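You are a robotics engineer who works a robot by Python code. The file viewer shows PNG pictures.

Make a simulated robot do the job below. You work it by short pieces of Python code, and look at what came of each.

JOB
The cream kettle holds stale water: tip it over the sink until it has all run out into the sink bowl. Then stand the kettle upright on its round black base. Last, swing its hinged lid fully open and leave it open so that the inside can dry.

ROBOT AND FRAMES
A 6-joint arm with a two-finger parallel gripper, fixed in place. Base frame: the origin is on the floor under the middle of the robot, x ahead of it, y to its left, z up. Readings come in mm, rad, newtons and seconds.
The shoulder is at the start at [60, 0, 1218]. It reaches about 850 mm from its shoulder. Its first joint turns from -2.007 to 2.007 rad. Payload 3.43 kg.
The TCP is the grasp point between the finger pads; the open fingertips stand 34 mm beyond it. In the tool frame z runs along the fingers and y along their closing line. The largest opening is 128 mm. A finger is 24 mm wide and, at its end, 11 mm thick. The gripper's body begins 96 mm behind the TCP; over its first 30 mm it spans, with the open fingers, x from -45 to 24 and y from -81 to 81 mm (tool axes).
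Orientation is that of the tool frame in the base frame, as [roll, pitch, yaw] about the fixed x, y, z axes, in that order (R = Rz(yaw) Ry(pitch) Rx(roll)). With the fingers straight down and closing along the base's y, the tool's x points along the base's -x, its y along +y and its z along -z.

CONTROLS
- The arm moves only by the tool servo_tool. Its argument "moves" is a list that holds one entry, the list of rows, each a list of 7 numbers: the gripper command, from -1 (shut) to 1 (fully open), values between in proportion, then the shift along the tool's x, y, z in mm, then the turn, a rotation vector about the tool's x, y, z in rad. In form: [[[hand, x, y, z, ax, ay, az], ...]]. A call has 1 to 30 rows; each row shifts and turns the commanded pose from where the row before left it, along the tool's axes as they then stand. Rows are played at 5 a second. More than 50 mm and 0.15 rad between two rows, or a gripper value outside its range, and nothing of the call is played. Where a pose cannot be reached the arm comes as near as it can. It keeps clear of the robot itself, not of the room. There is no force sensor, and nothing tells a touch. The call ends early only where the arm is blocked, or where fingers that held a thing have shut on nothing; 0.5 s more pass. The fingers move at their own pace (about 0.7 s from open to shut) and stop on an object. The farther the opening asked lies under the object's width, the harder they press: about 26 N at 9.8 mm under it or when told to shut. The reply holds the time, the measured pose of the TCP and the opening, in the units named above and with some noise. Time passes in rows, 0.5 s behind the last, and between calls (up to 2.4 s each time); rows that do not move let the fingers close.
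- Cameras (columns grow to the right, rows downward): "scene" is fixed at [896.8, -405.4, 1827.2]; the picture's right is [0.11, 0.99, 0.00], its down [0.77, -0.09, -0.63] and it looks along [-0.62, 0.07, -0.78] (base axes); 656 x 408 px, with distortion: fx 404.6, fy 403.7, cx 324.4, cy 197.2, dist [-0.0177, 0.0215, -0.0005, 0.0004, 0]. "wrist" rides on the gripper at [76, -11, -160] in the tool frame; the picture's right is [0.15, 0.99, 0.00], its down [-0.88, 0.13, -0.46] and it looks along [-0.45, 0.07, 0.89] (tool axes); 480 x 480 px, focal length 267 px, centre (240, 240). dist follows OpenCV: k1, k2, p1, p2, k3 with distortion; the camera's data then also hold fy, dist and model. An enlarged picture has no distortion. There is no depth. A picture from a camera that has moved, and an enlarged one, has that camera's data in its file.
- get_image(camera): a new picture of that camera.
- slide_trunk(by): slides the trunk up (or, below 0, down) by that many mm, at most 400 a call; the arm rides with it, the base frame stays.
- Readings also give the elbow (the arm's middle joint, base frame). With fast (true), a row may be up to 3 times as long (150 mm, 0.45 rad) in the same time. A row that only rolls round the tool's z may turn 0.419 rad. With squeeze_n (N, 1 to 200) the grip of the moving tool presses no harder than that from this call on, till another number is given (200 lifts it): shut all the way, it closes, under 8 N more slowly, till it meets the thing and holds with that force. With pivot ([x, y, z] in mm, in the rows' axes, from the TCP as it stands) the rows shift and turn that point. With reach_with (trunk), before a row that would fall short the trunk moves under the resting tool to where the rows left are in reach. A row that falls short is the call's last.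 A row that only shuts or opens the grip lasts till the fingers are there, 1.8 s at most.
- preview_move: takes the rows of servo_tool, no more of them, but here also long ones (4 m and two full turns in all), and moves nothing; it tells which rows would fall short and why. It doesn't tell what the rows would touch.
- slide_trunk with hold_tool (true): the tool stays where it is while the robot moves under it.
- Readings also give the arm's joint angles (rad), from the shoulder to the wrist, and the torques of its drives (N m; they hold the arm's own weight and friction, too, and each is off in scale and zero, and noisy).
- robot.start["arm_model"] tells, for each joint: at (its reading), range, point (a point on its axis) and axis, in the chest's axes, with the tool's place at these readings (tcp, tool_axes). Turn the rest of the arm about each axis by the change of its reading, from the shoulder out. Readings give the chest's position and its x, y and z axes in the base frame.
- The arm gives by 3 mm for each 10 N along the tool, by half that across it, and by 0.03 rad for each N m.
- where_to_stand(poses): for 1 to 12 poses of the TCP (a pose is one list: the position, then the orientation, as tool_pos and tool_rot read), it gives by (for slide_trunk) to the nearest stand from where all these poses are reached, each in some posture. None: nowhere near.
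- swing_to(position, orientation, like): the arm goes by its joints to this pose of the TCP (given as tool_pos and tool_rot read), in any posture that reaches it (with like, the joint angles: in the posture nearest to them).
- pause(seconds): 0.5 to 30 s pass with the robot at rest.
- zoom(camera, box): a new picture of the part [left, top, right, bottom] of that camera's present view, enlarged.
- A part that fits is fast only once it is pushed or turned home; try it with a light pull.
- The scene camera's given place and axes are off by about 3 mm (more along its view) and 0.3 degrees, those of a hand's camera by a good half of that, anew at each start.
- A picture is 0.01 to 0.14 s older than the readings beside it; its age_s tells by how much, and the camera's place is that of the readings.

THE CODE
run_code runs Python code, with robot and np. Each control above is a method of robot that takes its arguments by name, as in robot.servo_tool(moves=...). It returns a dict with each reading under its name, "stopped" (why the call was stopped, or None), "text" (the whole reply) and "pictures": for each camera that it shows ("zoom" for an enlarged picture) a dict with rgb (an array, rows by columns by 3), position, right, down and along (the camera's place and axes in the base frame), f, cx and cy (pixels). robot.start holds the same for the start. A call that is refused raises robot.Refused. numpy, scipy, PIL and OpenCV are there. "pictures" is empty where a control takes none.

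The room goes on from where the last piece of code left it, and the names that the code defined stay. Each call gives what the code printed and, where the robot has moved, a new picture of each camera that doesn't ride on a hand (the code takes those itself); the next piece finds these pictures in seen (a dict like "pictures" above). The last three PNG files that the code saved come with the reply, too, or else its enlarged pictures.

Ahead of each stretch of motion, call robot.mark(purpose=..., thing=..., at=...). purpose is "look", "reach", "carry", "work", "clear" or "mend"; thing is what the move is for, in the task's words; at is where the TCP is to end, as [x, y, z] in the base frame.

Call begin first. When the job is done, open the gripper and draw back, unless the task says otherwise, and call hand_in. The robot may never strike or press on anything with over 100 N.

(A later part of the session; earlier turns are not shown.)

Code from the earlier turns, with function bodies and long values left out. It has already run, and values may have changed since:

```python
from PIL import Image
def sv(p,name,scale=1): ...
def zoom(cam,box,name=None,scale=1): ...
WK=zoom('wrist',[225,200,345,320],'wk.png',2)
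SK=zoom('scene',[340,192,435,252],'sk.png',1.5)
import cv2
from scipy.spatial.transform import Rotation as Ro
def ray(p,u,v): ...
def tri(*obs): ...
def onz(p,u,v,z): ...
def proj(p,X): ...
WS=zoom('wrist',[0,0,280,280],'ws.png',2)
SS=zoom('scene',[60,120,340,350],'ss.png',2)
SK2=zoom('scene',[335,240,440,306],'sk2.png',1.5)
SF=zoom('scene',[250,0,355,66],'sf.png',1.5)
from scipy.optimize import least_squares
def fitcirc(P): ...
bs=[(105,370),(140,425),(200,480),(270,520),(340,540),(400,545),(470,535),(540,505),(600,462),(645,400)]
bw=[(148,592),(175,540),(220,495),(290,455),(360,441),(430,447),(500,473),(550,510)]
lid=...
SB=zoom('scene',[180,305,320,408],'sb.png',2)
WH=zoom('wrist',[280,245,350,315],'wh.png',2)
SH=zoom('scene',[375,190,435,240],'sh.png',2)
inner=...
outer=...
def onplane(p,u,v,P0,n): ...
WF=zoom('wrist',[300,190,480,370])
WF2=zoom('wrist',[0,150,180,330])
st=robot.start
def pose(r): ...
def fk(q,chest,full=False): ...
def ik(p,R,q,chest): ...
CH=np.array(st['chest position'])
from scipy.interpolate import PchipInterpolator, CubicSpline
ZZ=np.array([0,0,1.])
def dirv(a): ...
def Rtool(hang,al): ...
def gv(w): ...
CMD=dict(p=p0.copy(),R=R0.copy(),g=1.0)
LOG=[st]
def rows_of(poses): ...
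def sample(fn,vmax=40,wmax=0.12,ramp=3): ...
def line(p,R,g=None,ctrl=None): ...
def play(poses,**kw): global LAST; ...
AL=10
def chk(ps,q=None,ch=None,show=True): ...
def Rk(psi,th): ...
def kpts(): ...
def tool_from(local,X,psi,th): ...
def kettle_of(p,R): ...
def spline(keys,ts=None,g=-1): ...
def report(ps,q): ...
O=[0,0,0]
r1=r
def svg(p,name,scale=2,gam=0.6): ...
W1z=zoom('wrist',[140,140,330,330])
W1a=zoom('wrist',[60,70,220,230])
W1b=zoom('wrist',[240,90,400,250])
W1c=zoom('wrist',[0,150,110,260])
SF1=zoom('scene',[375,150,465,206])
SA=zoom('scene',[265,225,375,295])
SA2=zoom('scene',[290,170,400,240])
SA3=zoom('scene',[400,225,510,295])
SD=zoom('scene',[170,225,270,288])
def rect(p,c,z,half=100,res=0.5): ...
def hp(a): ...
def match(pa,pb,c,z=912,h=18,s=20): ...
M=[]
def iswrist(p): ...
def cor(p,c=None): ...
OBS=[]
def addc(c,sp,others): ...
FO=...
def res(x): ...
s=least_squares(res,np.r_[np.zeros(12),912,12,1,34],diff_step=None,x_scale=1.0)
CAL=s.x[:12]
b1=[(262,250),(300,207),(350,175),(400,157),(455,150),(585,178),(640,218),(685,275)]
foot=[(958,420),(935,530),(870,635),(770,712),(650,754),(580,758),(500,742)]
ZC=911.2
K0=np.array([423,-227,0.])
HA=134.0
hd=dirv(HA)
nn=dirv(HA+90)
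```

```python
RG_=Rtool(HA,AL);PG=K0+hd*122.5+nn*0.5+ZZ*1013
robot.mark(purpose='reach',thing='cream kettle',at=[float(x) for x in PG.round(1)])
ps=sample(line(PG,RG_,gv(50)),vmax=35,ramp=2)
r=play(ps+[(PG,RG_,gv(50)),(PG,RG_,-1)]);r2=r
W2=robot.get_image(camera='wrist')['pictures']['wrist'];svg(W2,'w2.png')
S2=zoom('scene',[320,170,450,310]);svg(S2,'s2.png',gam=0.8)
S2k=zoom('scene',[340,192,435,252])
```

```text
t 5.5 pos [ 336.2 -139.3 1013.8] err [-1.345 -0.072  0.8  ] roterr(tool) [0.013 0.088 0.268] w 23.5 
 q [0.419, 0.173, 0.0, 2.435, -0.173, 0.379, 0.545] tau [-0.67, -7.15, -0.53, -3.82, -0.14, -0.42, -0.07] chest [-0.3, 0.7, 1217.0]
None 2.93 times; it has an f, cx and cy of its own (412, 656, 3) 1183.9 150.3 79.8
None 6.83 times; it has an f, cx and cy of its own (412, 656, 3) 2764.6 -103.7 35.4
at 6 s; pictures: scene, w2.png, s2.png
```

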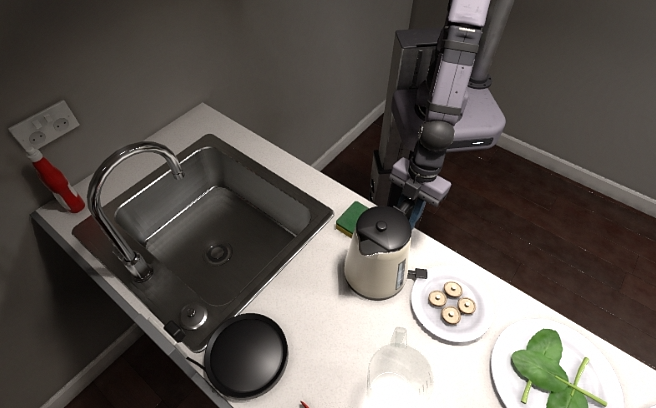

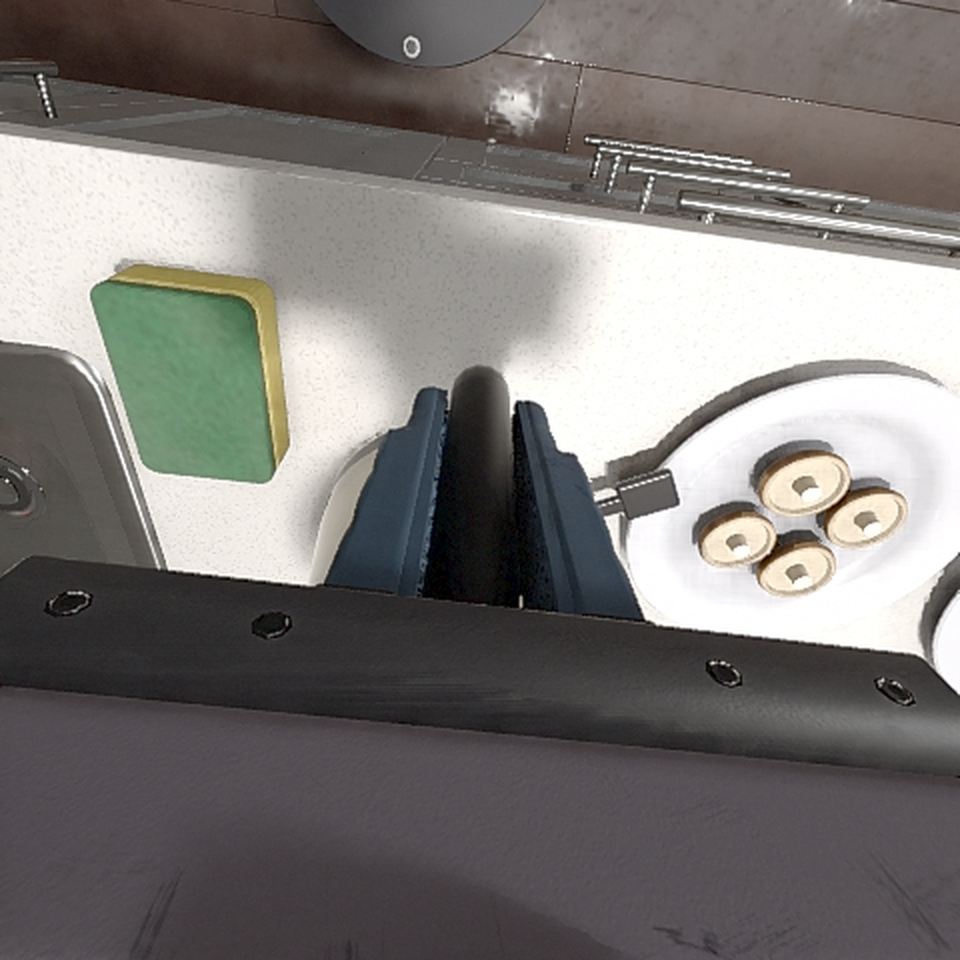

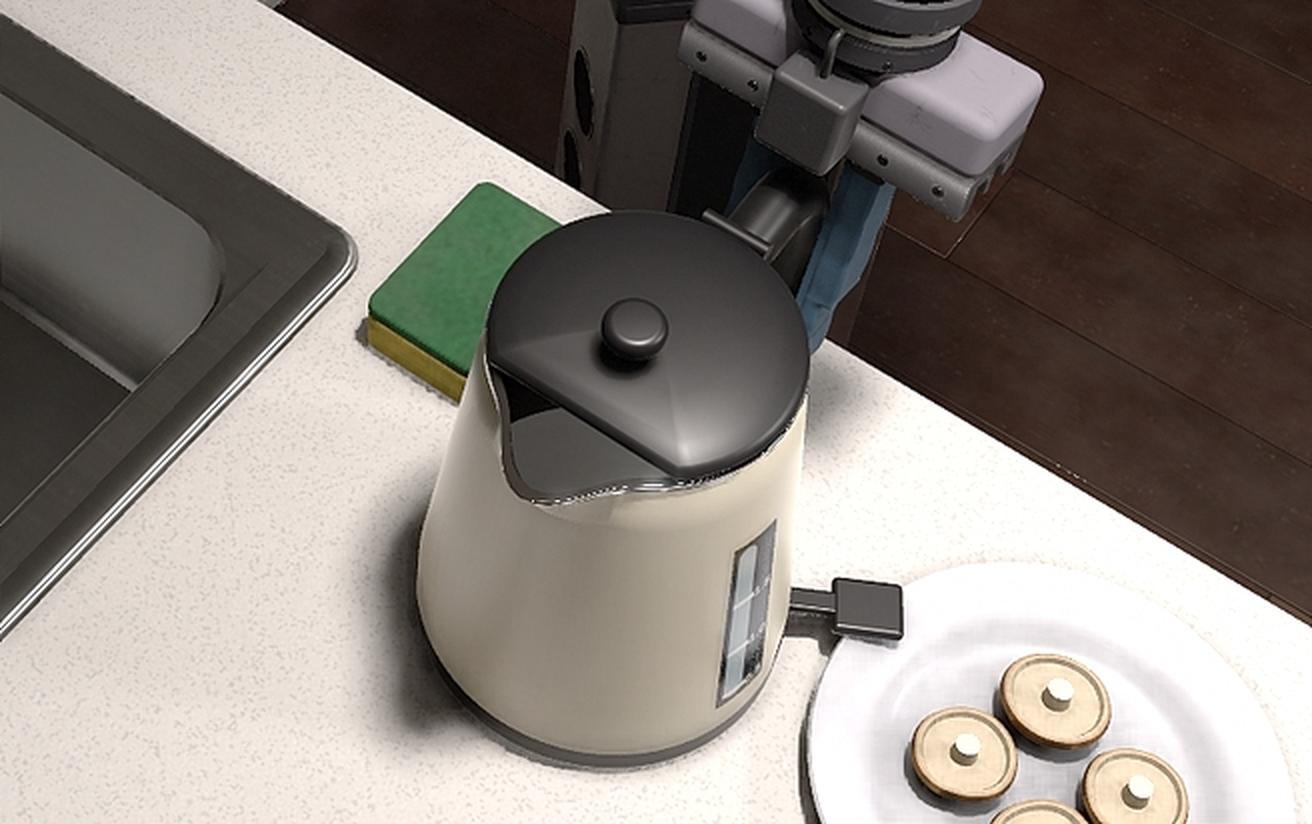

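```python
W2z=zoom('wrist',[140,130,360,350]);W2s=zoom('wrist',[280,205,360,285])
GR=dict(t=Rk(HA,0).T@(PG-(K0+ZZ*ZC)),R=Rtool(0,AL))
robot.mark(purpose='carry',thing='cream kettle',at=[345,-456,1128])
p,R=tool_from(np.zeros(3),K0+ZZ*(ZC+45),HA,-1.5)
r=play(sample(line(p,R,-1),vmax=12,ramp=2));r3=r
W3z=zoom('wrist',[140,130,360,350]);W3s=zoom('wrist',[280,205,360,285])
Image.fromarray(np.vstack([np.hstack([W2z['rgb'],W3z['rgb']]),np.hstack([W2s['rgb'],W3s['rgb']])])).save('cmp.png')
S3=zoom('scene',[320,170,450,310]);svg(S3,'s3.png',gam=0.8)
```

```text
None 2.18 times; it has an f, cx and cy of its own (480, 480, 3) 583.3 218.2 240.0
None 6.00 times; it has an f, cx and cy of its own (480, 480, 3) 1604.1 -240.0 210.0
t 7.2 pos [ 335.4 -137.9 1054.8] err [-0.323 -0.559  0.042] roterr(tool) [0.157 0.041 0.042] w 23.6 
 q [0.398, 0.024, 0.0, 2.431, -0.166, 0.508, 0.546] tau [-1.03, -8.2, -0.48, -6.07, -0.3, -0.62, 0.07] chest [0.8, -0.8, 1218.3]
None 2.18 times; it has an f, cx and cy of its own (480, 480, 3) 583.3 218.2 240.0
None 6.00 times; it has an f, cx and cy of its own (480, 480, 3) 1604.1 -240.0 210.0
None 2.93 times; it has an f, cx and cy of its own (412, 656, 3) 1183.9 150.3 79.8
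at 7 s; pictures: scene, cmp.png, s3.png
```

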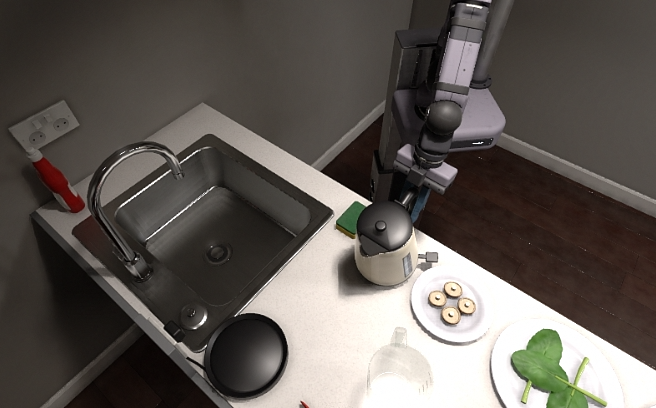

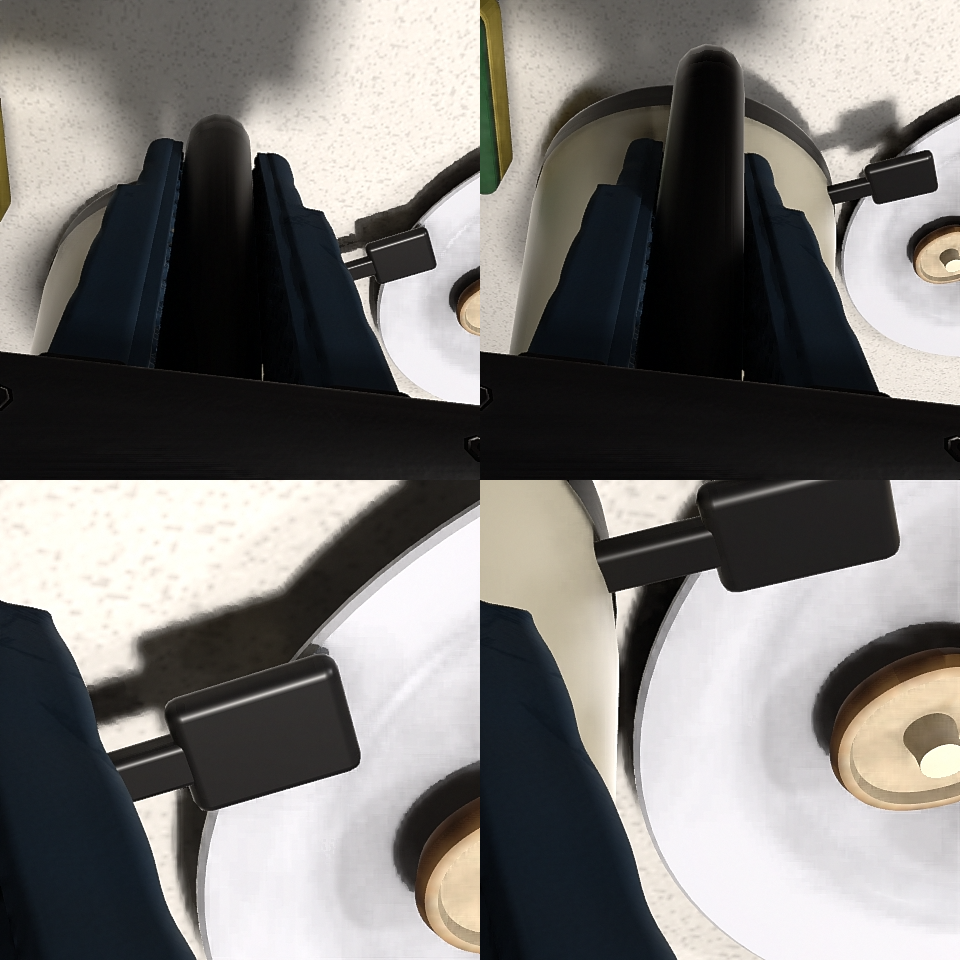

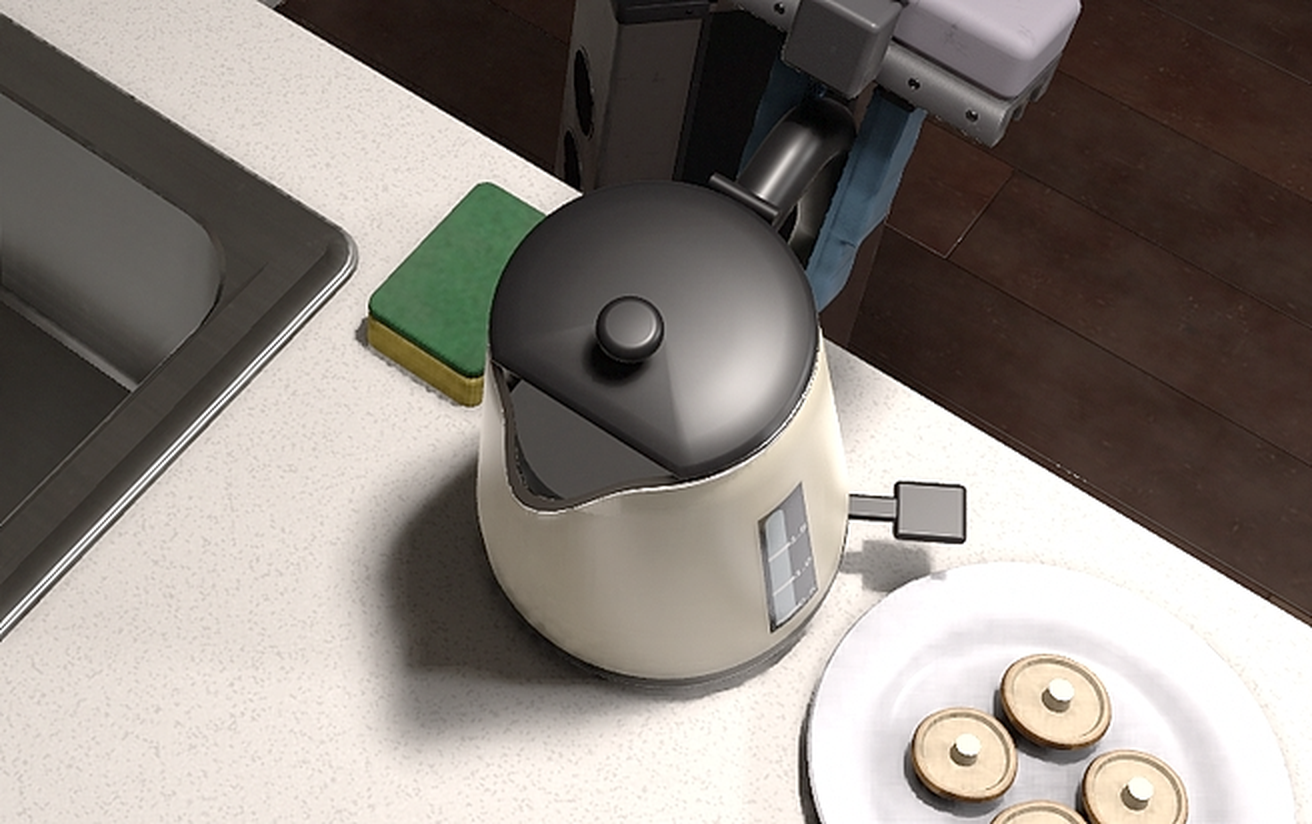

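```python
RK0=Rk(HA,0);OK0=K0+ZZ*ZC
def loc(X): return RK0.T@(np.array(X)-OK0)
sw1=tri((cor(SK2),860/1.5,281/1.5),(cor(W1z),845/2,229/2),(cor(WH),470/2,661/2));sw2=tri((cor(SK2),860/1.5,361/1.5),(cor(W1z),862/2,292/2),(cor(WH),411/2,749/2))
h1=tri((cor(SH),474/2,274/2),(cor(W1z),397/2,604/2));h2=tri((cor(SH),648/2,381/2),(cor(W1z),543/2,619/2))
print(sw1,sw2,h1,h2)
kn=onplane(cor(SK),430/1.5,335/1.5,K0,np.array([0.94,-0.35,0]))
FT=dict(sw1=loc(sw1[0]),sw2=loc(sw2[0]),h1=loc(h1[0]),h2=loc(h2[0]),kn=loc(kn),c1=loc(onz(cor(SK),178/1.5,410/1.5,1107)),c2=loc(onz(cor(SK),503/1.5,613/1.5,1107)));print(FT)
def fitpose(obs,o0,Rr0):
    def f(x):
        Rr=Rr0@Ro.from_rotvec(x[3:]*1e-2).as_matrix();o=o0+x[:3];out=[]
        for P,k,u,v in obs:
            a,d=ray(cor(P),u,v);out+=list(np.cross(o+Rr@FT[k]-a,d))
        return np.array(out)
    s=least_squares(f,np.zeros(6));print('res',np.linalg.norm(s.fun.reshape(-1,3),axis=1).round(1))
    return o0+s.x[:3],Rr0@Ro.from_rotvec(s.x[3:]*1e-2).as_matrix()
o3,RK3=fitpose([(S3,'sw1',965/2,487/2),(S3,'sw2',964/2,539/2),(S3,'h1',715/2,178/2),(S3,'h2',776/2,217/2),(S3,'kn',629/2,324/2),(S3,'c1',492/2,363/2),(S3,'c2',683/2,480/2),(W3z,'sw1',932-480,152),(W3z,'sw2',937-480,189)],OK0,RK0)
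print(o3,np.degrees(Ro.from_matrix(RK0.T@RK3).as_rotvec()),'front edge',o3+RK3@[-76,0,0])
p2,R2=pose(r2);p3,R3=pose(r3)
A=(R3.T@RK3-R2.T@RK0)[[0,2]][:,[0,2]];b=(R2.T@(OK0-p2)-R3.T@(o3-p3))[[0,2]];x=np.linalg.solve(A,b);print('pivot r,z',x[0],x[1]+ZC,'tool',R2.T@(OK0+RK0@[x[0],0,x[1]]-p2))
g=robot.get_image(camera='wrist');print(g.keys())
a=zoom('wrist',[190,180,290,280]);svg(a,'a.png',gam=0.45)
a=zoom('wrist',[195,240,275,320]);svg(a,'b.png',gam=0.45)
a=zoom('scene',[385,170,445,230]);svg(a,'c.png',gam=0.5)
```

```text
(array([ 445.08 , -102.545,  934.672]), [0.1, 0.2, 0.2]) (array([ 467.59 , -108.586,  934.451]), [0.3, 0.7, 0.7]) (array([ 370.759, -192.548, 1109.636]), [0.2, 0.2]) (array([ 390.657, -172.987, 1108.9  ]), [0.4, 0.4])
{'sw1': array([  74.188, -102.337,   23.472]), 'sw2': array([  54.205, -114.332,   23.251]), 'h1': array([ 61.072,  13.646, 198.436]), 'h2': array([ 61.321, -14.255, 197.7  ]), 'kn': array([ -2.35 ,   4.909, 207.193]), 'c1': array([-43.879,  38.129, 195.8  ]), 'c2': array([-41.69 , -41.277, 195.8  ])}
res [1.  1.1 1.7 1.1 3.8 1.2 1.2 1.5 0.9]
[ 392.328 -193.887  928.378] [  0.03  -13.971   0.396] front edge [ 443.93  -246.58   910.029]
pivot r,z 118.63959232001285 1070.7033969166455 tool [-14.46    1.572 -55.238]
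dict_keys(['stopped', 'text', 'taken', 'pictures'])
None 4.80 times; it has an f, cx and cy of its own (480, 480, 3) 1283.3 240.0 288.0
None 6.00 times; it has an f, cx and cy of its own (480, 480, 3) 1604.1 270.0 0.0
None 6.83 times; it has an f, cx and cy of its own (412, 656, 3) 2764.6 -291.5 186.5
at 7 s; pictures: a.png, b.png, c.png
```

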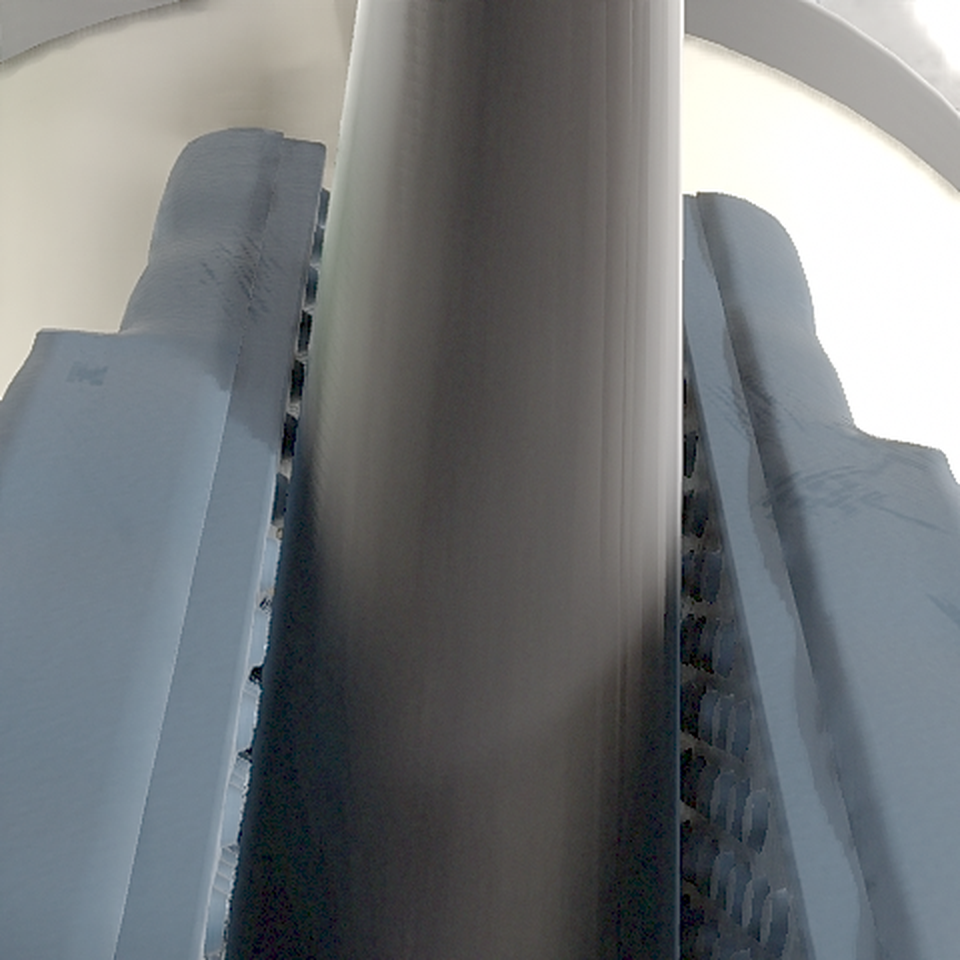

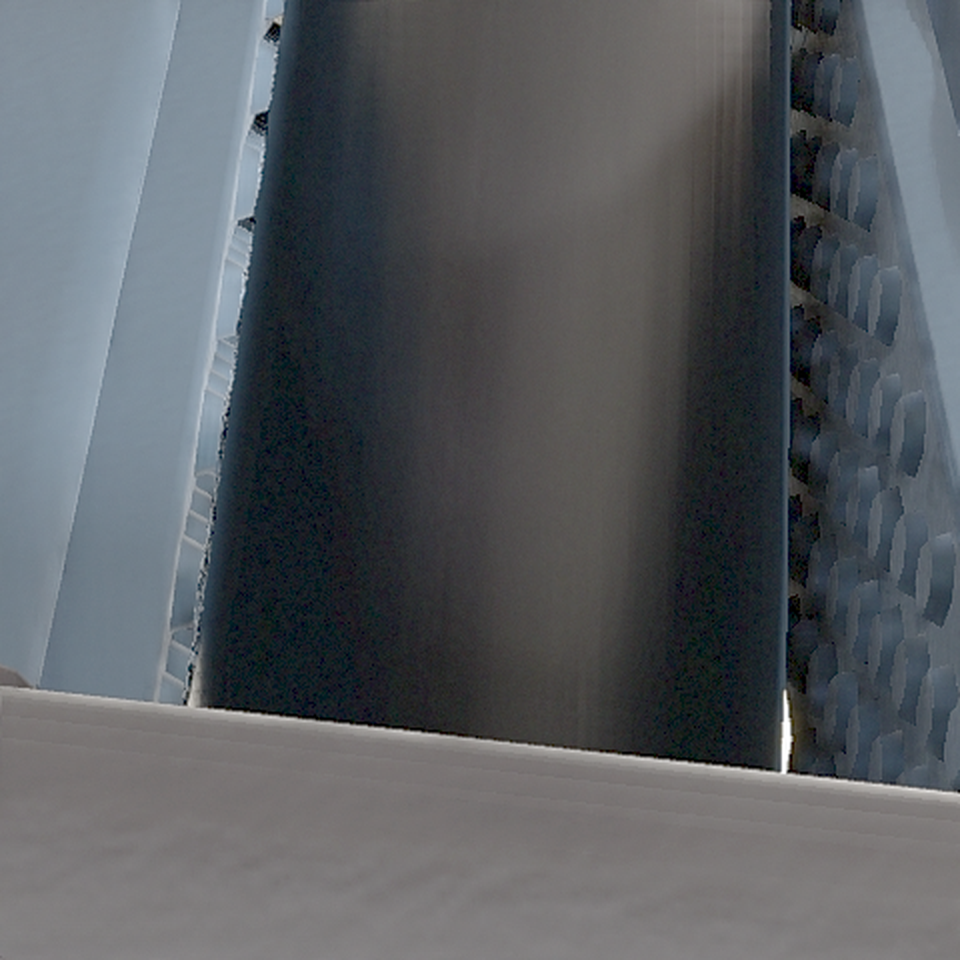

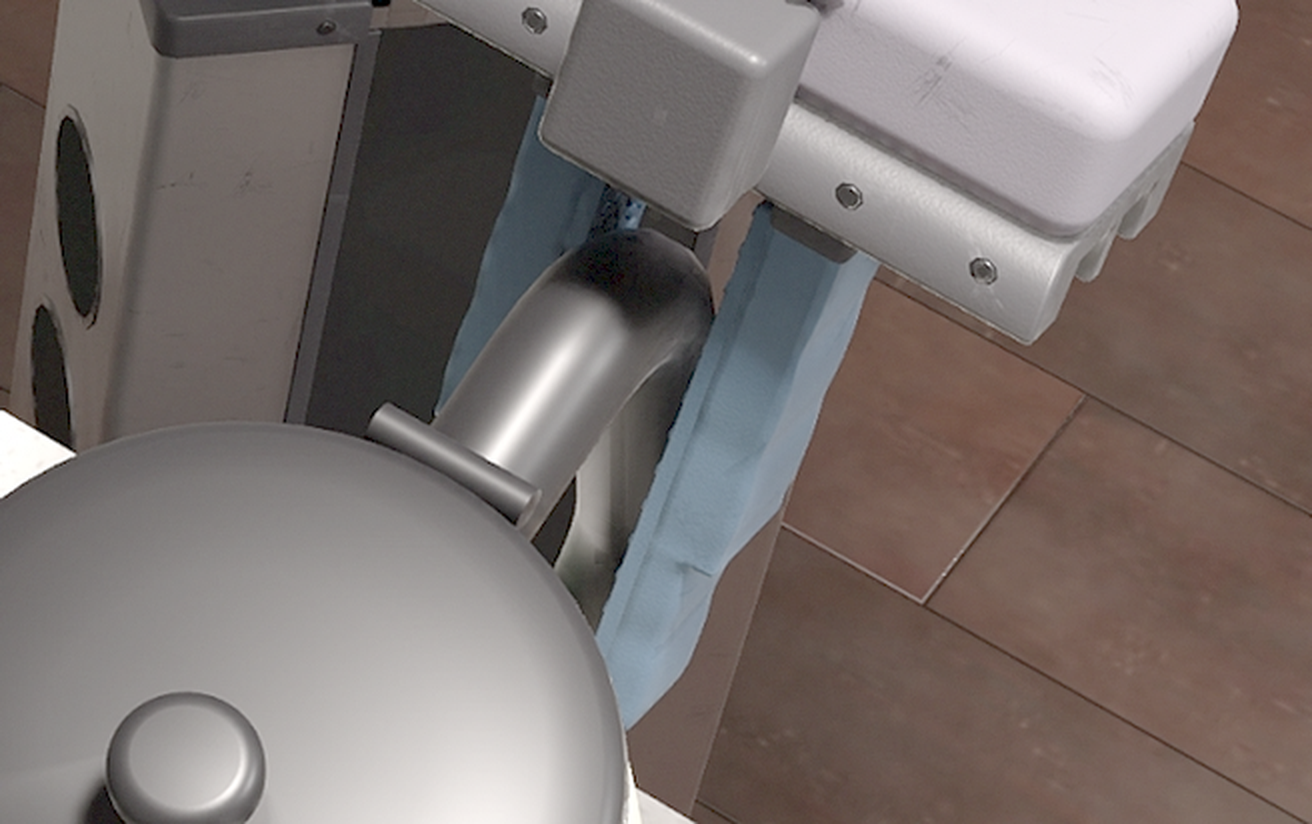

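```python
PIN=np.array([-14,0,-55.])
pin0=CMD['p']+CMD['R']@PIN;print(pin0)
K1=np.array([470,-320,0.]);HB=128.
pin1=K1+dirv(HB)*118.6+ZZ*(1070.7+25)
V=np.array([np.r_[pin0,HA,11.5],np.r_[pin0+(pin1-pin0)*[.14,.14,0]+ZZ*14,HA-0.8,19],np.r_[pin0+(pin1-pin0)*[.6,.6,0]+ZZ*2,HA-3.6,29],np.r_[pin1,HB,34.5]])
f_=PchipInterpolator([0,.3,.68,1],V)
def fn(t):
    v=f_(t);R=Rtool(v[3],v[4]);return v[:3]-R@PIN,R,-1
ps=sample(fn,vmax=16,wmax=0.05,ramp=2);qq=chk(ps)
RB=Rtool(HB,42);PB=K1+dirv(HB)*76+ZZ*945-RB@[-12,0,34]
print(PB,ik(PB,RB,qq[-1],CH))
print(robot.preview_move(moves=[rows_of(ps+[(PB,RB,-1),(PB+ZZ*70,RB,-1)])])['text'])
GRold=GR;GR=dict(t=Rk(HB,0).T@(PB-K1-ZZ*ZC),R=Rtool(0,42));SP=np.array([-81,0,195.])
keys=[(O,[470,-320,ZC],HB,0),(O,[465,-335,965],HB-3,0),(O,[370,-470,985],85,0),(O,[265,-510,995],45,10),(SP,[200,-535,1070],25,48),(SP,[230,-520,1000],20,80),(SP,[245,-505,975],20,118)]
ps2=sample(spline(keys));report(ps2,qq[-1])
```

```text
[ 337.636 -139.322 1111.445]
[ 337. -139. 1058.] [ 0.393  0.014  0.     2.441 -0.182  0.495  0.562] 0.0
[ 340. -142. 1063.] [ 0.389 -0.005  0.     2.448 -0.218  0.48   0.6  ] 0.0
[ 345. -149. 1068.] [ 0.386 -0.019  0.     2.456 -0.283  0.448  0.665] 0.0
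[ 351. -157. 1069.] [ 0.387 -0.016  0.     2.464 -0.371  0.402  0.753] 0.0
[ 359. -168. 1067.] [ 0.393  0.007  0.     2.465 -0.492  0.349  0.874] 0.0
[ 367. -181. 1064.] [ 0.403  0.041  0.     2.459 -0.654  0.301  1.035] 0.0
[ 376. -193. 1061.] [ 0.414  0.08   0.     2.447 -0.851  0.265  1.231] 0.0
[ 385. -206. 1058.] [ 0.425  0.122  0.     2.432 -1.08   0.242  1.46 ] 0.0
[ 393. -218. 1053.] [ 0.436  0.167  0.     2.413 -1.323  0.234  1.704] 0.0
[ 401. -230. 1048.] [ 0.448  0.215  0.     2.39  -1.548  0.238  1.929] 0.0
[ 406. -238. 1044.] [ 0.456  0.248  0.     2.372 -1.673  0.246  2.055] 0.0
[ 409. -242. 1042.] [ 0.46   0.265  0.     2.362 -1.727  0.251  2.109] 0.0
[ 403.713 -235.156  962.237] (array([ 0.397,  0.574,  0.   ,  2.431, -2.519,  0.612,  3.002]), np.float64(5.352653757896682))
every row is in reach
tcp [ 404. -236.  972.] spout [ 519. -386. 1116.] tilt 0 zmin 921 tap 356 [ 0.41  0.54  2.45 -2.52  0.6   3.  ] 1.5
tcp [ 404. -239.  992.] spout [ 517. -390. 1136.] tilt 0 zmin 941 tap 350 [ 0.41  0.47  2.45 -2.46  0.55  2.94] 0.0
tcp [ 403. -249. 1018.] spout [ 509. -405. 1162.] tilt 0 zmin 967 tap 334 [ 0.42  0.38  2.44 -2.28  0.48  2.77] 0.0
tcp [ 400. -272. 1025.] spout [ 487. -439. 1169.] tilt 0 zmin 974 tap 303 [ 0.44  0.39  2.37 -2.05  0.48  2.62] 0.0
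tcp [ 396. -293. 1028.] spout [ 463. -469. 1172.] tilt 0 zmin 977 tap 272 [ 0.46  0.41  2.3  -1.85  0.5   2.5 ] 0.0
tcp [ 392. -313. 1030.] spout [ 437. -496. 1174.] tilt 0 zmin 979 tap 243 [ 0.47  0.45  2.22 -1.67  0.53  2.39] 0.0
tcp [ 388. -332. 1032.] spout [ 411. -519. 1175.] tilt 0 zmin 980 tap 216 [ 0.49  0.48  2.14 -1.51  0.58  2.31] 0.0
tcp [ 383. -350. 1034.] spout [ 383. -539. 1178.] tilt 0 zmin 983 tap 190 [ 0.52  0.52  2.05 -1.36  0.64  2.23] 0.0
tcp [ 378. -367. 1037.] spout [ 356. -554. 1181.] tilt 0 zmin 986 tap 165 [ 0.54  0.56  1.96 -1.24  0.7   2.17] 0.0
tcp [ 370. -383. 1041.] spout [ 326. -568. 1183.] tilt 1 zmin 988 tap 135 [ 0.57  0.6   1.86 -1.12  0.77  2.12] 0.0
tcp [ 362. -399. 1045.] spout [ 295. -580. 1183.] tilt 2 zmin 989 tap 106 [ 0.6   0.64  1.76 -1.01  0.84  2.06] 0.0
tcp [ 352. -414. 1049.] spout [ 263. -589. 1182.] tilt 3 zmin 988 tap 82 [ 0.65  0.67  1.66 -0.9   0.91  2.01] 0.0
tcp [ 343. -428. 1053.] spout [ 232. -595. 1180.] tilt 5 zmin 986 tap 68 [ 0.69  0.71  1.55 -0.8   0.98  1.97] 0.0
tcp [ 336. -438. 1058.] spout [ 204. -595. 1177.] tilt 7 zmin 984 tap 68 [ 0.73  0.74  1.44 -0.71  1.06  1.93] 0.0
tcp [ 334. -441. 1065.] spout [ 181. -589. 1172.] tilt 11 zmin 981 tap 70 [ 0.76  0.77  1.34 -0.61  1.13  1.91] 0.0
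tcp [ 344. -441. 1073.] spout [ 173. -580. 1161.] tilt 16 zmin 974 tap 72 [ 0.79  0.8   1.23 -0.49  1.21  1.87] 0.0
tcp [ 359. -440. 1081.] spout [ 173. -572. 1147.] tilt 21 zmin 966 tap 74 [ 0.81  0.83  1.11 -0.38  1.28  1.84] 0.0
tcp [ 376. -439. 1088.] spout [ 178. -563. 1129.] tilt 27 zmin 958 tap 78 [ 0.83  0.86  0.99 -0.26  1.34  1.82] 0.0
tcp [ 392. -438. 1096.] spout [ 186. -554. 1111.] tilt 34 zmin 951 tap 83 [ 0.86  0.89  0.9  -0.15  1.38  1.8 ] 0.0
tcp [ 404. -437. 1104.] spout [ 194. -545. 1092.] tilt 40 zmin 945 tap 89 [ 0.89  0.9   0.85 -0.03  1.4   1.78] 0.0
tcp [ 411. -436. 1112.] spout [ 199. -537. 1074.] tilt 47 zmin 943 tap 95 [0.93 0.89 0.85 0.08 1.39 1.76] 0.0
tcp [ 411. -438. 1121.] spout [ 202. -530. 1056.] tilt 53 zmin 943 tap 98 [0.98 0.85 0.89 0.2  1.36 1.71] 0.0
tcp [ 408. -442. 1131.] spout [ 206. -525. 1040.] tilt 60 zmin 946 tap 100 [1.04 0.83 0.92 0.32 1.35 1.65] 0.0
tcp [ 404. -448. 1142.] spout [ 212. -522. 1025.] tilt 67 zmin 951 tap 99 [1.1  0.82 0.94 0.44 1.35 1.58] 0.0
tcp [ 400. -455. 1152.] spout [ 220. -521. 1012.] tilt 74 zmin 960 tap 99 [1.16 0.83 0.95 0.56 1.37 1.51] 0.0
tcp [ 394. -461. 1161.] spout [ 231. -520.  999.] tilt 80 zmin 970 tap 99 [1.22 0.84 0.95 0.68 1.4  1.44] 0.0
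tcp [ 384. -466. 1171.] spout [ 240. -518.  989.] tilt 87 zmin 983 tap 88 [1.28 0.86 0.95 0.79 1.45 1.36] 0.0
tcp [ 368. -472. 1180.] spout [ 246. -516.  981.] tilt 94 zmin 981 tap 75 [1.35 0.88 0.95 0.9  1.51 1.29] 0.0
tcp [ 347. -477. 1188.] spout [ 248. -513.  976.] tilt 101 zmin 976 tap 61 [1.42 0.92 0.93 1.   1.59 1.23] 0.0
tcp [ 323. -483. 1197.] spout [ 248. -510.  973.] tilt 108 zmin 973 tap 57 [1.49 0.97 0.91 1.09 1.68 1.19] 0.0
tcp [ 303. -487. 1203.] spout [ 247. -508.  973.] tilt 113 zmin 973 tap 60 [1.54 1.01 0.87 1.15 1.75 1.17] 0.0
tcp [ 288. -490. 1207.] spout [ 246. -506.  974.] tilt 116 zmin 974 tap 57 [1.57 1.05 0.84 1.19 1.8  1.17] 0.0
tcp [ 281. -492. 1209.] spout [ 245. -505.  975.] tilt 118 zmin 975 tap 57 [1.58 1.07 0.82 1.22 1.83 1.17] 0.0
at 7 s; pictures: scene
```

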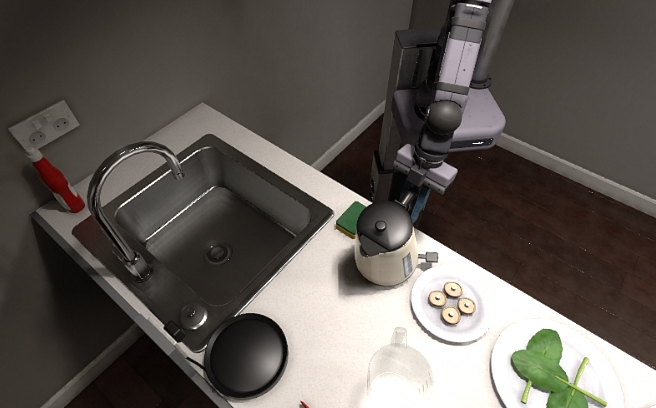

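```python
U=np.array([0.716,0.698,0]);Vv=np.array([0.698,-0.716,0]);B0=np.array([597.7,-544,0])
for K,h in [((485,-345),128),((490,-355),125),((490,-355),118),((490,-355),132),((500,-345),122),((495,-365),125)]:
    K=np.r_[K,0.];R=Rtool(h,42);P=K+dirv(h)*76+ZZ*945-R@[-12,0,34]
    print(K,h,ik(P,R,qq[-1],CH),'u',K@U,'gap to base',np.linalg.norm(K-B0)-166,'switch',K+dirv(h-60)*130)
```

```text
[ 485. -345.    0.] 128 (array([ 0.466,  0.608,  0.   ,  2.356, -2.589,  0.576,  3.002]), np.float64(0.08285662827113041)) u 106.45 gap to base 62.696939201205765 switch [ 533.699 -224.466    0.   ]
[ 490. -355.    0.] 125 (array([ 0.445,  0.626,  0.   ,  2.298, -2.464,  0.553,  2.938]), np.float64(4.560359194980992e-13)) u 103.05 gap to base 51.532273467639754 switch [ 544.94 -237.18    0.  ]
[ 490. -355.    0.] 118 (array([ 0.357,  0.652,  0.   ,  2.224, -2.147,  0.557,  2.806]), np.float64(3.469596056531895e-13)) u 103.05 gap to base 51.532273467639754 switch [ 558.89  -244.754    0.   ]
[ 490. -355.    0.] 132 (array([ 0.538,  0.606,  0.   ,  2.338, -2.727,  0.543,  3.002]), np.float64(4.907421717501802)) u 103.05 gap to base 51.532273467639754 switch [ 530.172 -231.363    0.   ]
[ 500. -345.    0.] 122 (array([ 0.364,  0.643,  0.   ,  2.248, -2.26 ,  0.551,  2.852]), np.float64(3.0937169416550113e-13)) u 117.19000000000001 gap to base 55.68962537746327 switch [ 561.031 -230.217    0.   ]
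[ 495. -365.    0.] 125 (array([ 0.467,  0.638,  0.   ,  2.265, -2.468,  0.532,  2.919]), np.float64(3.324897136254302e-13)) u 99.64999999999998 gap to base 40.36930488810589 switch [ 549.94 -247.18    0.  ]
at 7 s; pictures: none, as the robot has not moved
```

```python
K1=np.array([482,-348,0.]);HB=116.
pin1=K1+dirv(HB)*118.6+ZZ*(1070.7+22)
V=np.array([np.r_[pin0,HA,11.5],np.r_[pin0+(pin1-pin0)*[.1,.1,0]+ZZ*15,HA-1.5,19],np.r_[pin0+(pin1-pin0)*[.55,.55,0]+ZZ*2,HA-10,29],np.r_[pin1,HB,35]])
f_=PchipInterpolator([0,.28,.66,1],V)
ps=sample(fn,vmax=16,wmax=0.05,ramp=2);qq=chk(ps,show=False);print(len(ps),qq.max(0),qq.min(0))
pv=robot.preview_move(moves=[rows_of(ps)])['text'];print(pv)
if pv.startswith('every'):
    robot.mark(purpose='mend',thing='cream kettle',at=[float(x) for x in (ps[-1][0]-ZZ*20).round(1)])
    r4=play(ps)
    W4z=zoom('wrist',[130,90,370,330]);svg(W4z,'a.png')
    S4=zoom('scene',[260,200,410,340]);svg(S4,'b.png',gam=0.8)
```

```text
14 [ 0.392  0.39   0.     2.46  -0.183  0.495  1.95 ] [ 0.371 -0.022  0.     2.172 -1.34   0.332  0.564]
every row is in reach
t 10.8 pos [ 438.  -259.9 1034.5] err [-0.811 -0.45  -5.117] roterr(tool) [-0.26   0.623 -0.16 ] w 23.6 
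 q [0.398, 0.394, 0.0, 2.175, -1.335, 0.387, 1.939] tau [-0.68, -16.04, -0.47, -8.94, -1.47, 1.26, 0.09] chest [1.5, -1.1, 1216.9]
None 2.00 times; it has an f, cx and cy of its own (480, 480, 3) 534.7 220.0 300.0
None 2.92 times; it has an f, cx and cy of its own (412, 656, 3) 1183.2 296.9 -8.2
at 11 s; pictures: scene, a.png, b.png
```

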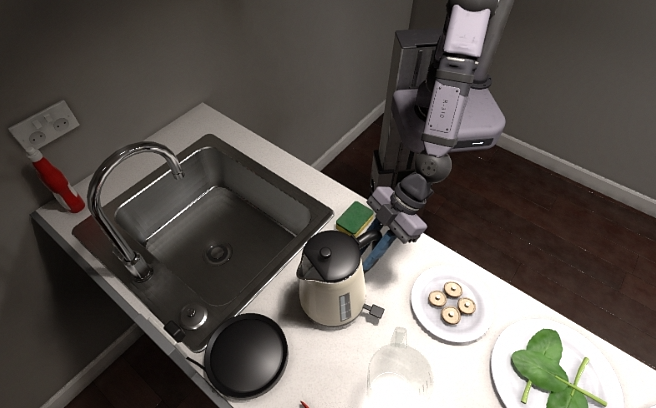

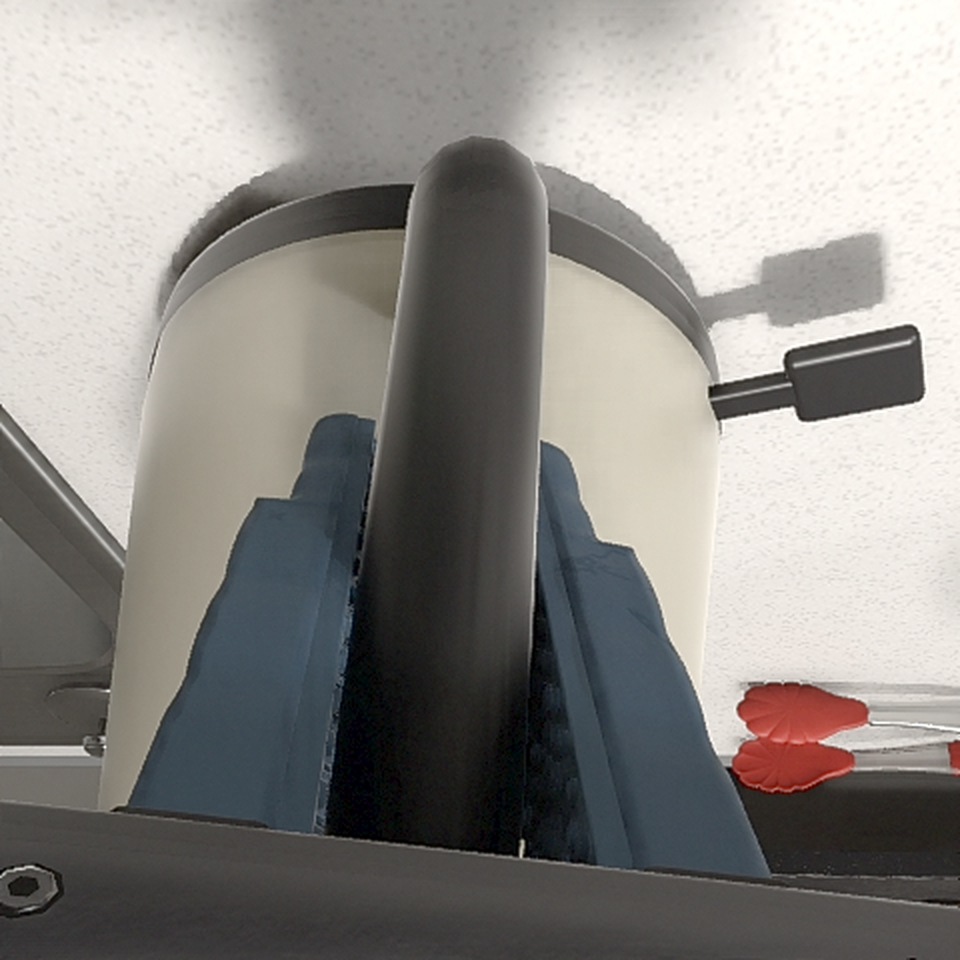

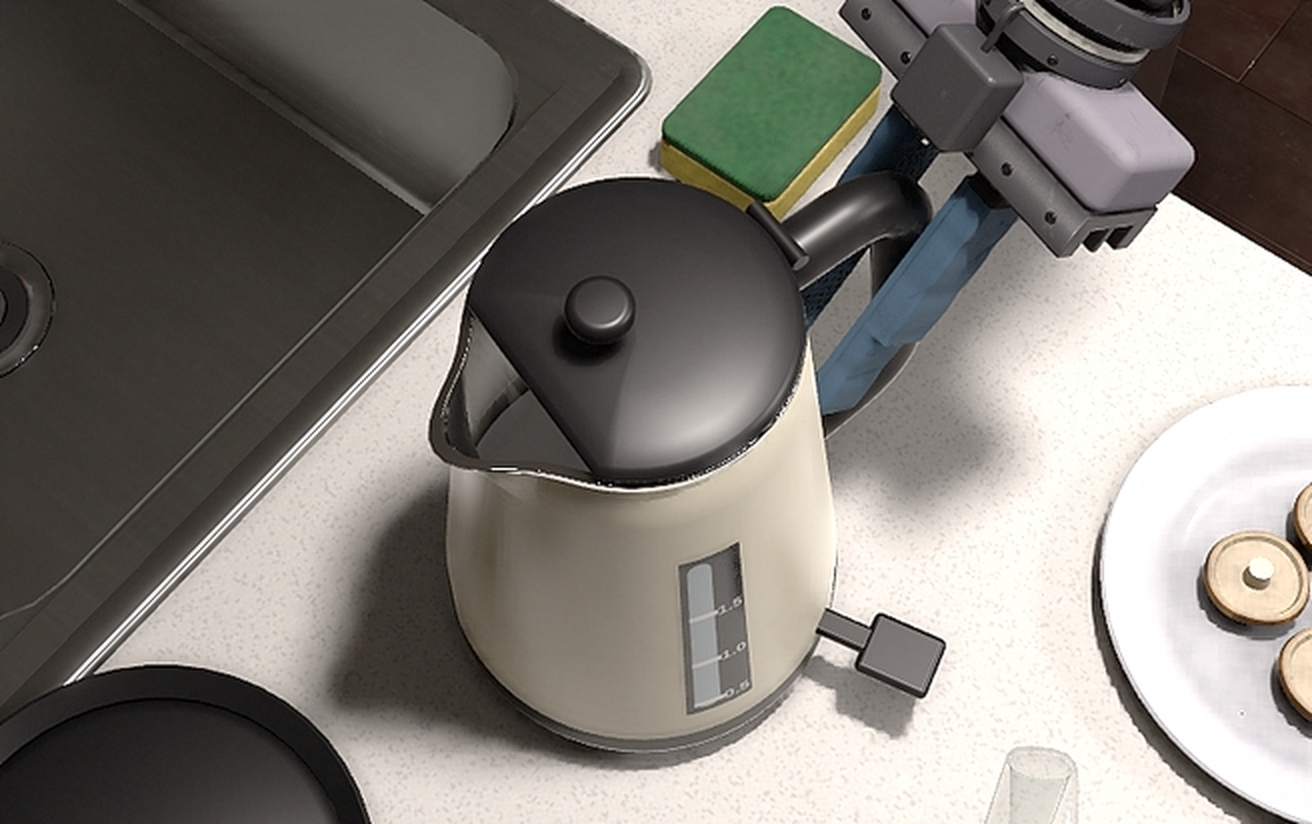

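```python
o3,RK3=fitpose([(S3,'sw1',965/2,487/2),(S3,'sw2',964/2,539/2),(S3,'h1',715/2,178/2),(S3,'h2',776/2,217/2),(S3,'c1',492/2,363/2),(S3,'c2',683/2,480/2),(W3z,'sw1',932-480,152),(W3z,'sw2',937-480,189)],OK0,RK0)
o4,RK4=fitpose([(S4,'sw1',944/2,646/2),(S4,'sw2',924/2,694/2),(S4,'h1',756/2,207/2),(S4,'h2',801/2,261/2),(S4,'c1',469/2,305/2),(S4,'c2',596/2,477/2),(W4z,'sw1',917/2,332/2),(W4z,'sw2',923/2,399/2)],K1+ZZ*ZC,Rk(HB,0))
p4,R4=pose(r4)
def desc(o,Rr):
    e=Ro.from_matrix(Rr).as_euler('ZYX',degrees=True);print('origin',o,'psi %.1f tilt %.1f roll %.1f'%(e[0],-e[1],e[2]),'front z',(o+Rr@[-76,0,0])[2],'back z',(o+Rr@[76,0,0])[2])
desc(o4,RK4)
print('tcp in kettle',RK4.T@(p4-o4),'tip corner',RK4.T@(p4+R4@[-12,0,34]-o4),'alpha',np.degrees(np.arctan2(-(RK4.T@R4)[0,2],-(RK4.T@R4)[2,2])))
def inloc(P,o,Rr):
    q=cor(P);q.update(position=Rr.T@(q['position']-o),right=Rr.T@q['right'],down=Rr.T@q['down'],along=Rr.T@q['along']);return q
print('knob top',tri((inloc(SK,OK0,RK0),430/1.5,335/1.5),(inloc(S3,o3,RK3),629/2,323/2),(inloc(S4,o4,RK4),600/2,303/2)))
for P,o,Rr,u,v in [(SK,OK0,RK0,430/1.5,335/1.5),(S3,o3,RK3,629/2,323/2),(S4,o4,RK4,600/2,303/2),(SK,OK0,RK0,430/1.5,350/1.5),(S4,o4,RK4,600/2,310/2),(S4,o4,RK4,436/2,452/2)]:
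    print(onplane(inloc(P,o,Rr),u,v,np.zeros(3),np.array([0,1,0])))
def loadJ(r,c):
    p,R,pts,axs=fk(r['joint angles'],np.array(r['chest position']),True)
    return np.array([a@np.cross(c-P,ZZ)/1000 for a,P in zip(axs,pts)])
print('per N',loadJ(r4,o4+RK4@[8,0,75]),r4['joint torques'])
for r in LOG: 
    p,R=pose(r);print(loadJ(r,p-R[:,2]*130),r['joint torques'])
```

```text
res [0.8 1.1 0.9 0.8 0.7 1.1 1.5 0.8]
res [1.  1.1 0.5 0.9 1.  0.5 0.5 0.6]
origin [ 481.736 -343.005  924.591] psi 116.7 tilt 1.5 roll -0.1 front z 922.6485541930087 back z 926.5330706666111
tcp in kettle [ 96.674   1.468 107.477] tip corner [67.038  1.692 86.942] alpha 35.84209480273053
knob top (array([-13.035,  -0.583, 223.355]), [0.5, 0.2, 0.6])
[-12.418   0.    222.878]
[-12.096   0.    221.301]
[-12.843   0.    221.192]
[-11.157   0.    216.125]
[-12.974   0.    216.722]
[-79.528   0.    187.127]
per N [ 0.    -0.515  0.    -0.369 -0.08   0.08   0.001] [-0.68, -16.04, -0.47, -8.94, -1.47, 1.26, 0.09]
[ 0.    -0.365  0.    -0.285  0.001  0.    -0.   ] [-0.69, -8.13, -0.54, -5.47, -0.13, -0.12, 0.05]
[ 0.    -0.278  0.    -0.307 -0.008 -0.02  -0.   ] [-0.6, -3.5, -0.53, -6.08, -0.2, -0.22, 0.02]
[ 0.    -0.289  0.    -0.203 -0.004 -0.018  0.   ] [-0.67, -7.15, -0.53, -3.82, -0.14, -0.42, -0.07]
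[ 0.    -0.283  0.    -0.241 -0.006 -0.02  -0.   ] [-1.03, -8.2, -0.48, -6.07, -0.3, -0.62, 0.07]
[ 0.    -0.392  0.    -0.245 -0.024  0.025 -0.   ] [-0.68, -16.04, -0.47, -8.94, -1.47, 1.26, 0.09]
at 11 s; pictures: none, as the robot has not moved
```

```python
HC=np.array([[75.9,946.7],[114.4,958.8],[126.2,985.7],[123.5,1017.8],[121.5,1059.1],[115.7,1079.2],[96.8,1091.2],[60,1084]])-[0,ZC]
HD=np.vstack([np.linspace(a,b,30) for a,b in zip(HC[:-1],HC[1:])]);H3=np.c_[HD[:,0],0*HD[:,0],HD[:,1]]
for P,o,Rr,pts in [(S4,o4,RK4,[(850,180),(880,171),(920,187),(932,212),(912,350),(870,400),(885,237),(872,280)]),(WH,OK0,RK0,[(450,213),(560,260),(640,430),(718,640),(690,780),(600,865),(500,450),(555,650),(440,338)])]:
    for u,v in pts:
        a,d=ray(inloc(P,o,Rr),u/2,v/2);D=np.linalg.norm(np.cross(H3-a,d),axis=1);print((u,v),round(D.min(),1),HD[D.argmin()].round(0))
def slide(t,a1=43,z1=36,r1=75.2):
    al=35.8+(a1-35.8)*min(1,t*1.25);R=Rtool(0,al);tip=np.array([67+(r1-67)*t+7*np.sin(np.pi*t),1.0,87+(z1-87)*t]);return tip-R@[-12,0,34],R
for t in np.linspace(0,1,9):
    p,R=slide(t);C=np.array([p+R@[x,0,-96] for x in (-45,-35,-25)]+[p+R@[-45,0,-110]])
    print(p,C[0],np.linalg.norm(C[:,None]-H3[None],axis=2).min()-12)
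T=(H3-p)@R;m=(abs(T[:,0])<12)&(T[:,2]<34);print(HD[m][::4].round(0).tolist())
```

```text
(850, 180) 12.0 [ 97. 180.]
(880, 171) 13.5 [111. 171.]
(920, 187) 11.2 [116. 168.]
(932, 212) 11.7 [120. 153.]
(912, 350) 10.3 [122.  65.]
(870, 400) 9.9 [106.  45.]
(885, 237) 6.9 [122. 139.]
(872, 280) 10.9 [124. 107.]
(450, 213) 11.8 [114.  48.]
(560, 260) 12.6 [126.  74.]
(640, 430) 11.8 [123. 111.]
(718, 640) 13.2 [119. 156.]
(690, 780) 13.6 [112. 170.]
(600, 865) 11.3 [ 97. 180.]
(500, 450) 10.5 [124. 105.]
(555, 650) 10.7 [118. 158.]
(440, 338) 9.2 [119.  58.]
[ 96.621   1.    107.557] [116.279   1.    211.742] 24.070184488311064
[100.723   1.    100.596] [122.423   1.    204.375] 21.319789953194395
[104.405   1.     93.628] [128.138   1.    196.961] 18.55085604466473
[107.322   1.     86.652] [133.08    1.    189.499] 15.663707664780713
[109.243   1.     79.669] [137.015   1.    181.991] 13.515866299734718
[110.086   1.     72.679] [139.861   1.    174.436] 13.019162662097536
[109.932   1.     65.683] [141.699   1.    166.835] 12.679689547186022
[108.818   1.     59.057] [141.379   1.    159.957] 10.466653701427905
[107.164   1.     52.682] [139.725   1.    153.582] 7.11473806758201
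[[76.0, 36.0], [81.0, 37.0], [87.0, 39.0], [92.0, 41.0], [97.0, 42.0], [102.0, 44.0], [108.0, 46.0], [113.0, 47.0], [115.0, 49.0], [117.0, 53.0], [118.0, 57.0], [120.0, 61.0], [122.0, 64.0], [123.0, 68.0], [125.0, 72.0], [126.0, 74.0], [126.0, 79.0], [125.0, 83.0], [125.0, 88.0]]
at 11 s; pictures: none, as the robot has not moved
```

```python
FT['kn']=np.array([-12.7,-0.3,222.5]);SP=np.array([-81,0,191.])
OK1=np.array([483,-345,ZC]);RK1=Rk(116.5,0)
def fs(t,g=gv(34)):
    p,R=slide(t,a1=42);return OK1+RK1@p,RK1@R,g
robot.mark(purpose='mend',thing='cream kettle',at=[float(x) for x in fs(1)[0].round(1)])
p,R,_=fs(0);print(p-CMD['p'])
ps=sample(line(p,R,-1),vmax=7,ramp=1)+[(p,R,gv(34))]+sample(fs,vmax=14,ramp=1);ps+=[fs(1),fs(1,-1)]
pv=robot.preview_move(moves=[rows_of(ps)])['text'];print(len(ps),pv)
if pv.startswith('every'):
    r5=play(ps)
    W5z=zoom('wrist',[110,110,400,400]);svg(W5z,'a.png')
    S5=zoom('scene',[260,200,410,340]);svg(S5,'b.png',gam=0.8)
```

```text
[  0.182   0.473 -20.86 ]
13 every row is in reach
t 14.1 pos [ 434.1 -250.9  963.6] err [-0.321 -1.094 -0.837] roterr(tool) [-0.156 -0.112 -0.072] w 23.3 
 q [0.323, 0.639, 0.0, 2.25, -2.105, 0.578, 2.819] tau [0.25, -10.57, -0.56, -2.6, -0.13, 0.83, 0.12] chest [-1.2, -1.1, 1218.0]
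None 1.65 times; it has an f, cx and cy of its own (480, 480, 3) 442.5 215.2 215.2
None 2.92 times; it has an f, cx and cy of its own (412, 656, 3) 1183.2 296.9 -8.2
at 14 s; pictures: scene, a.png, b.png
```

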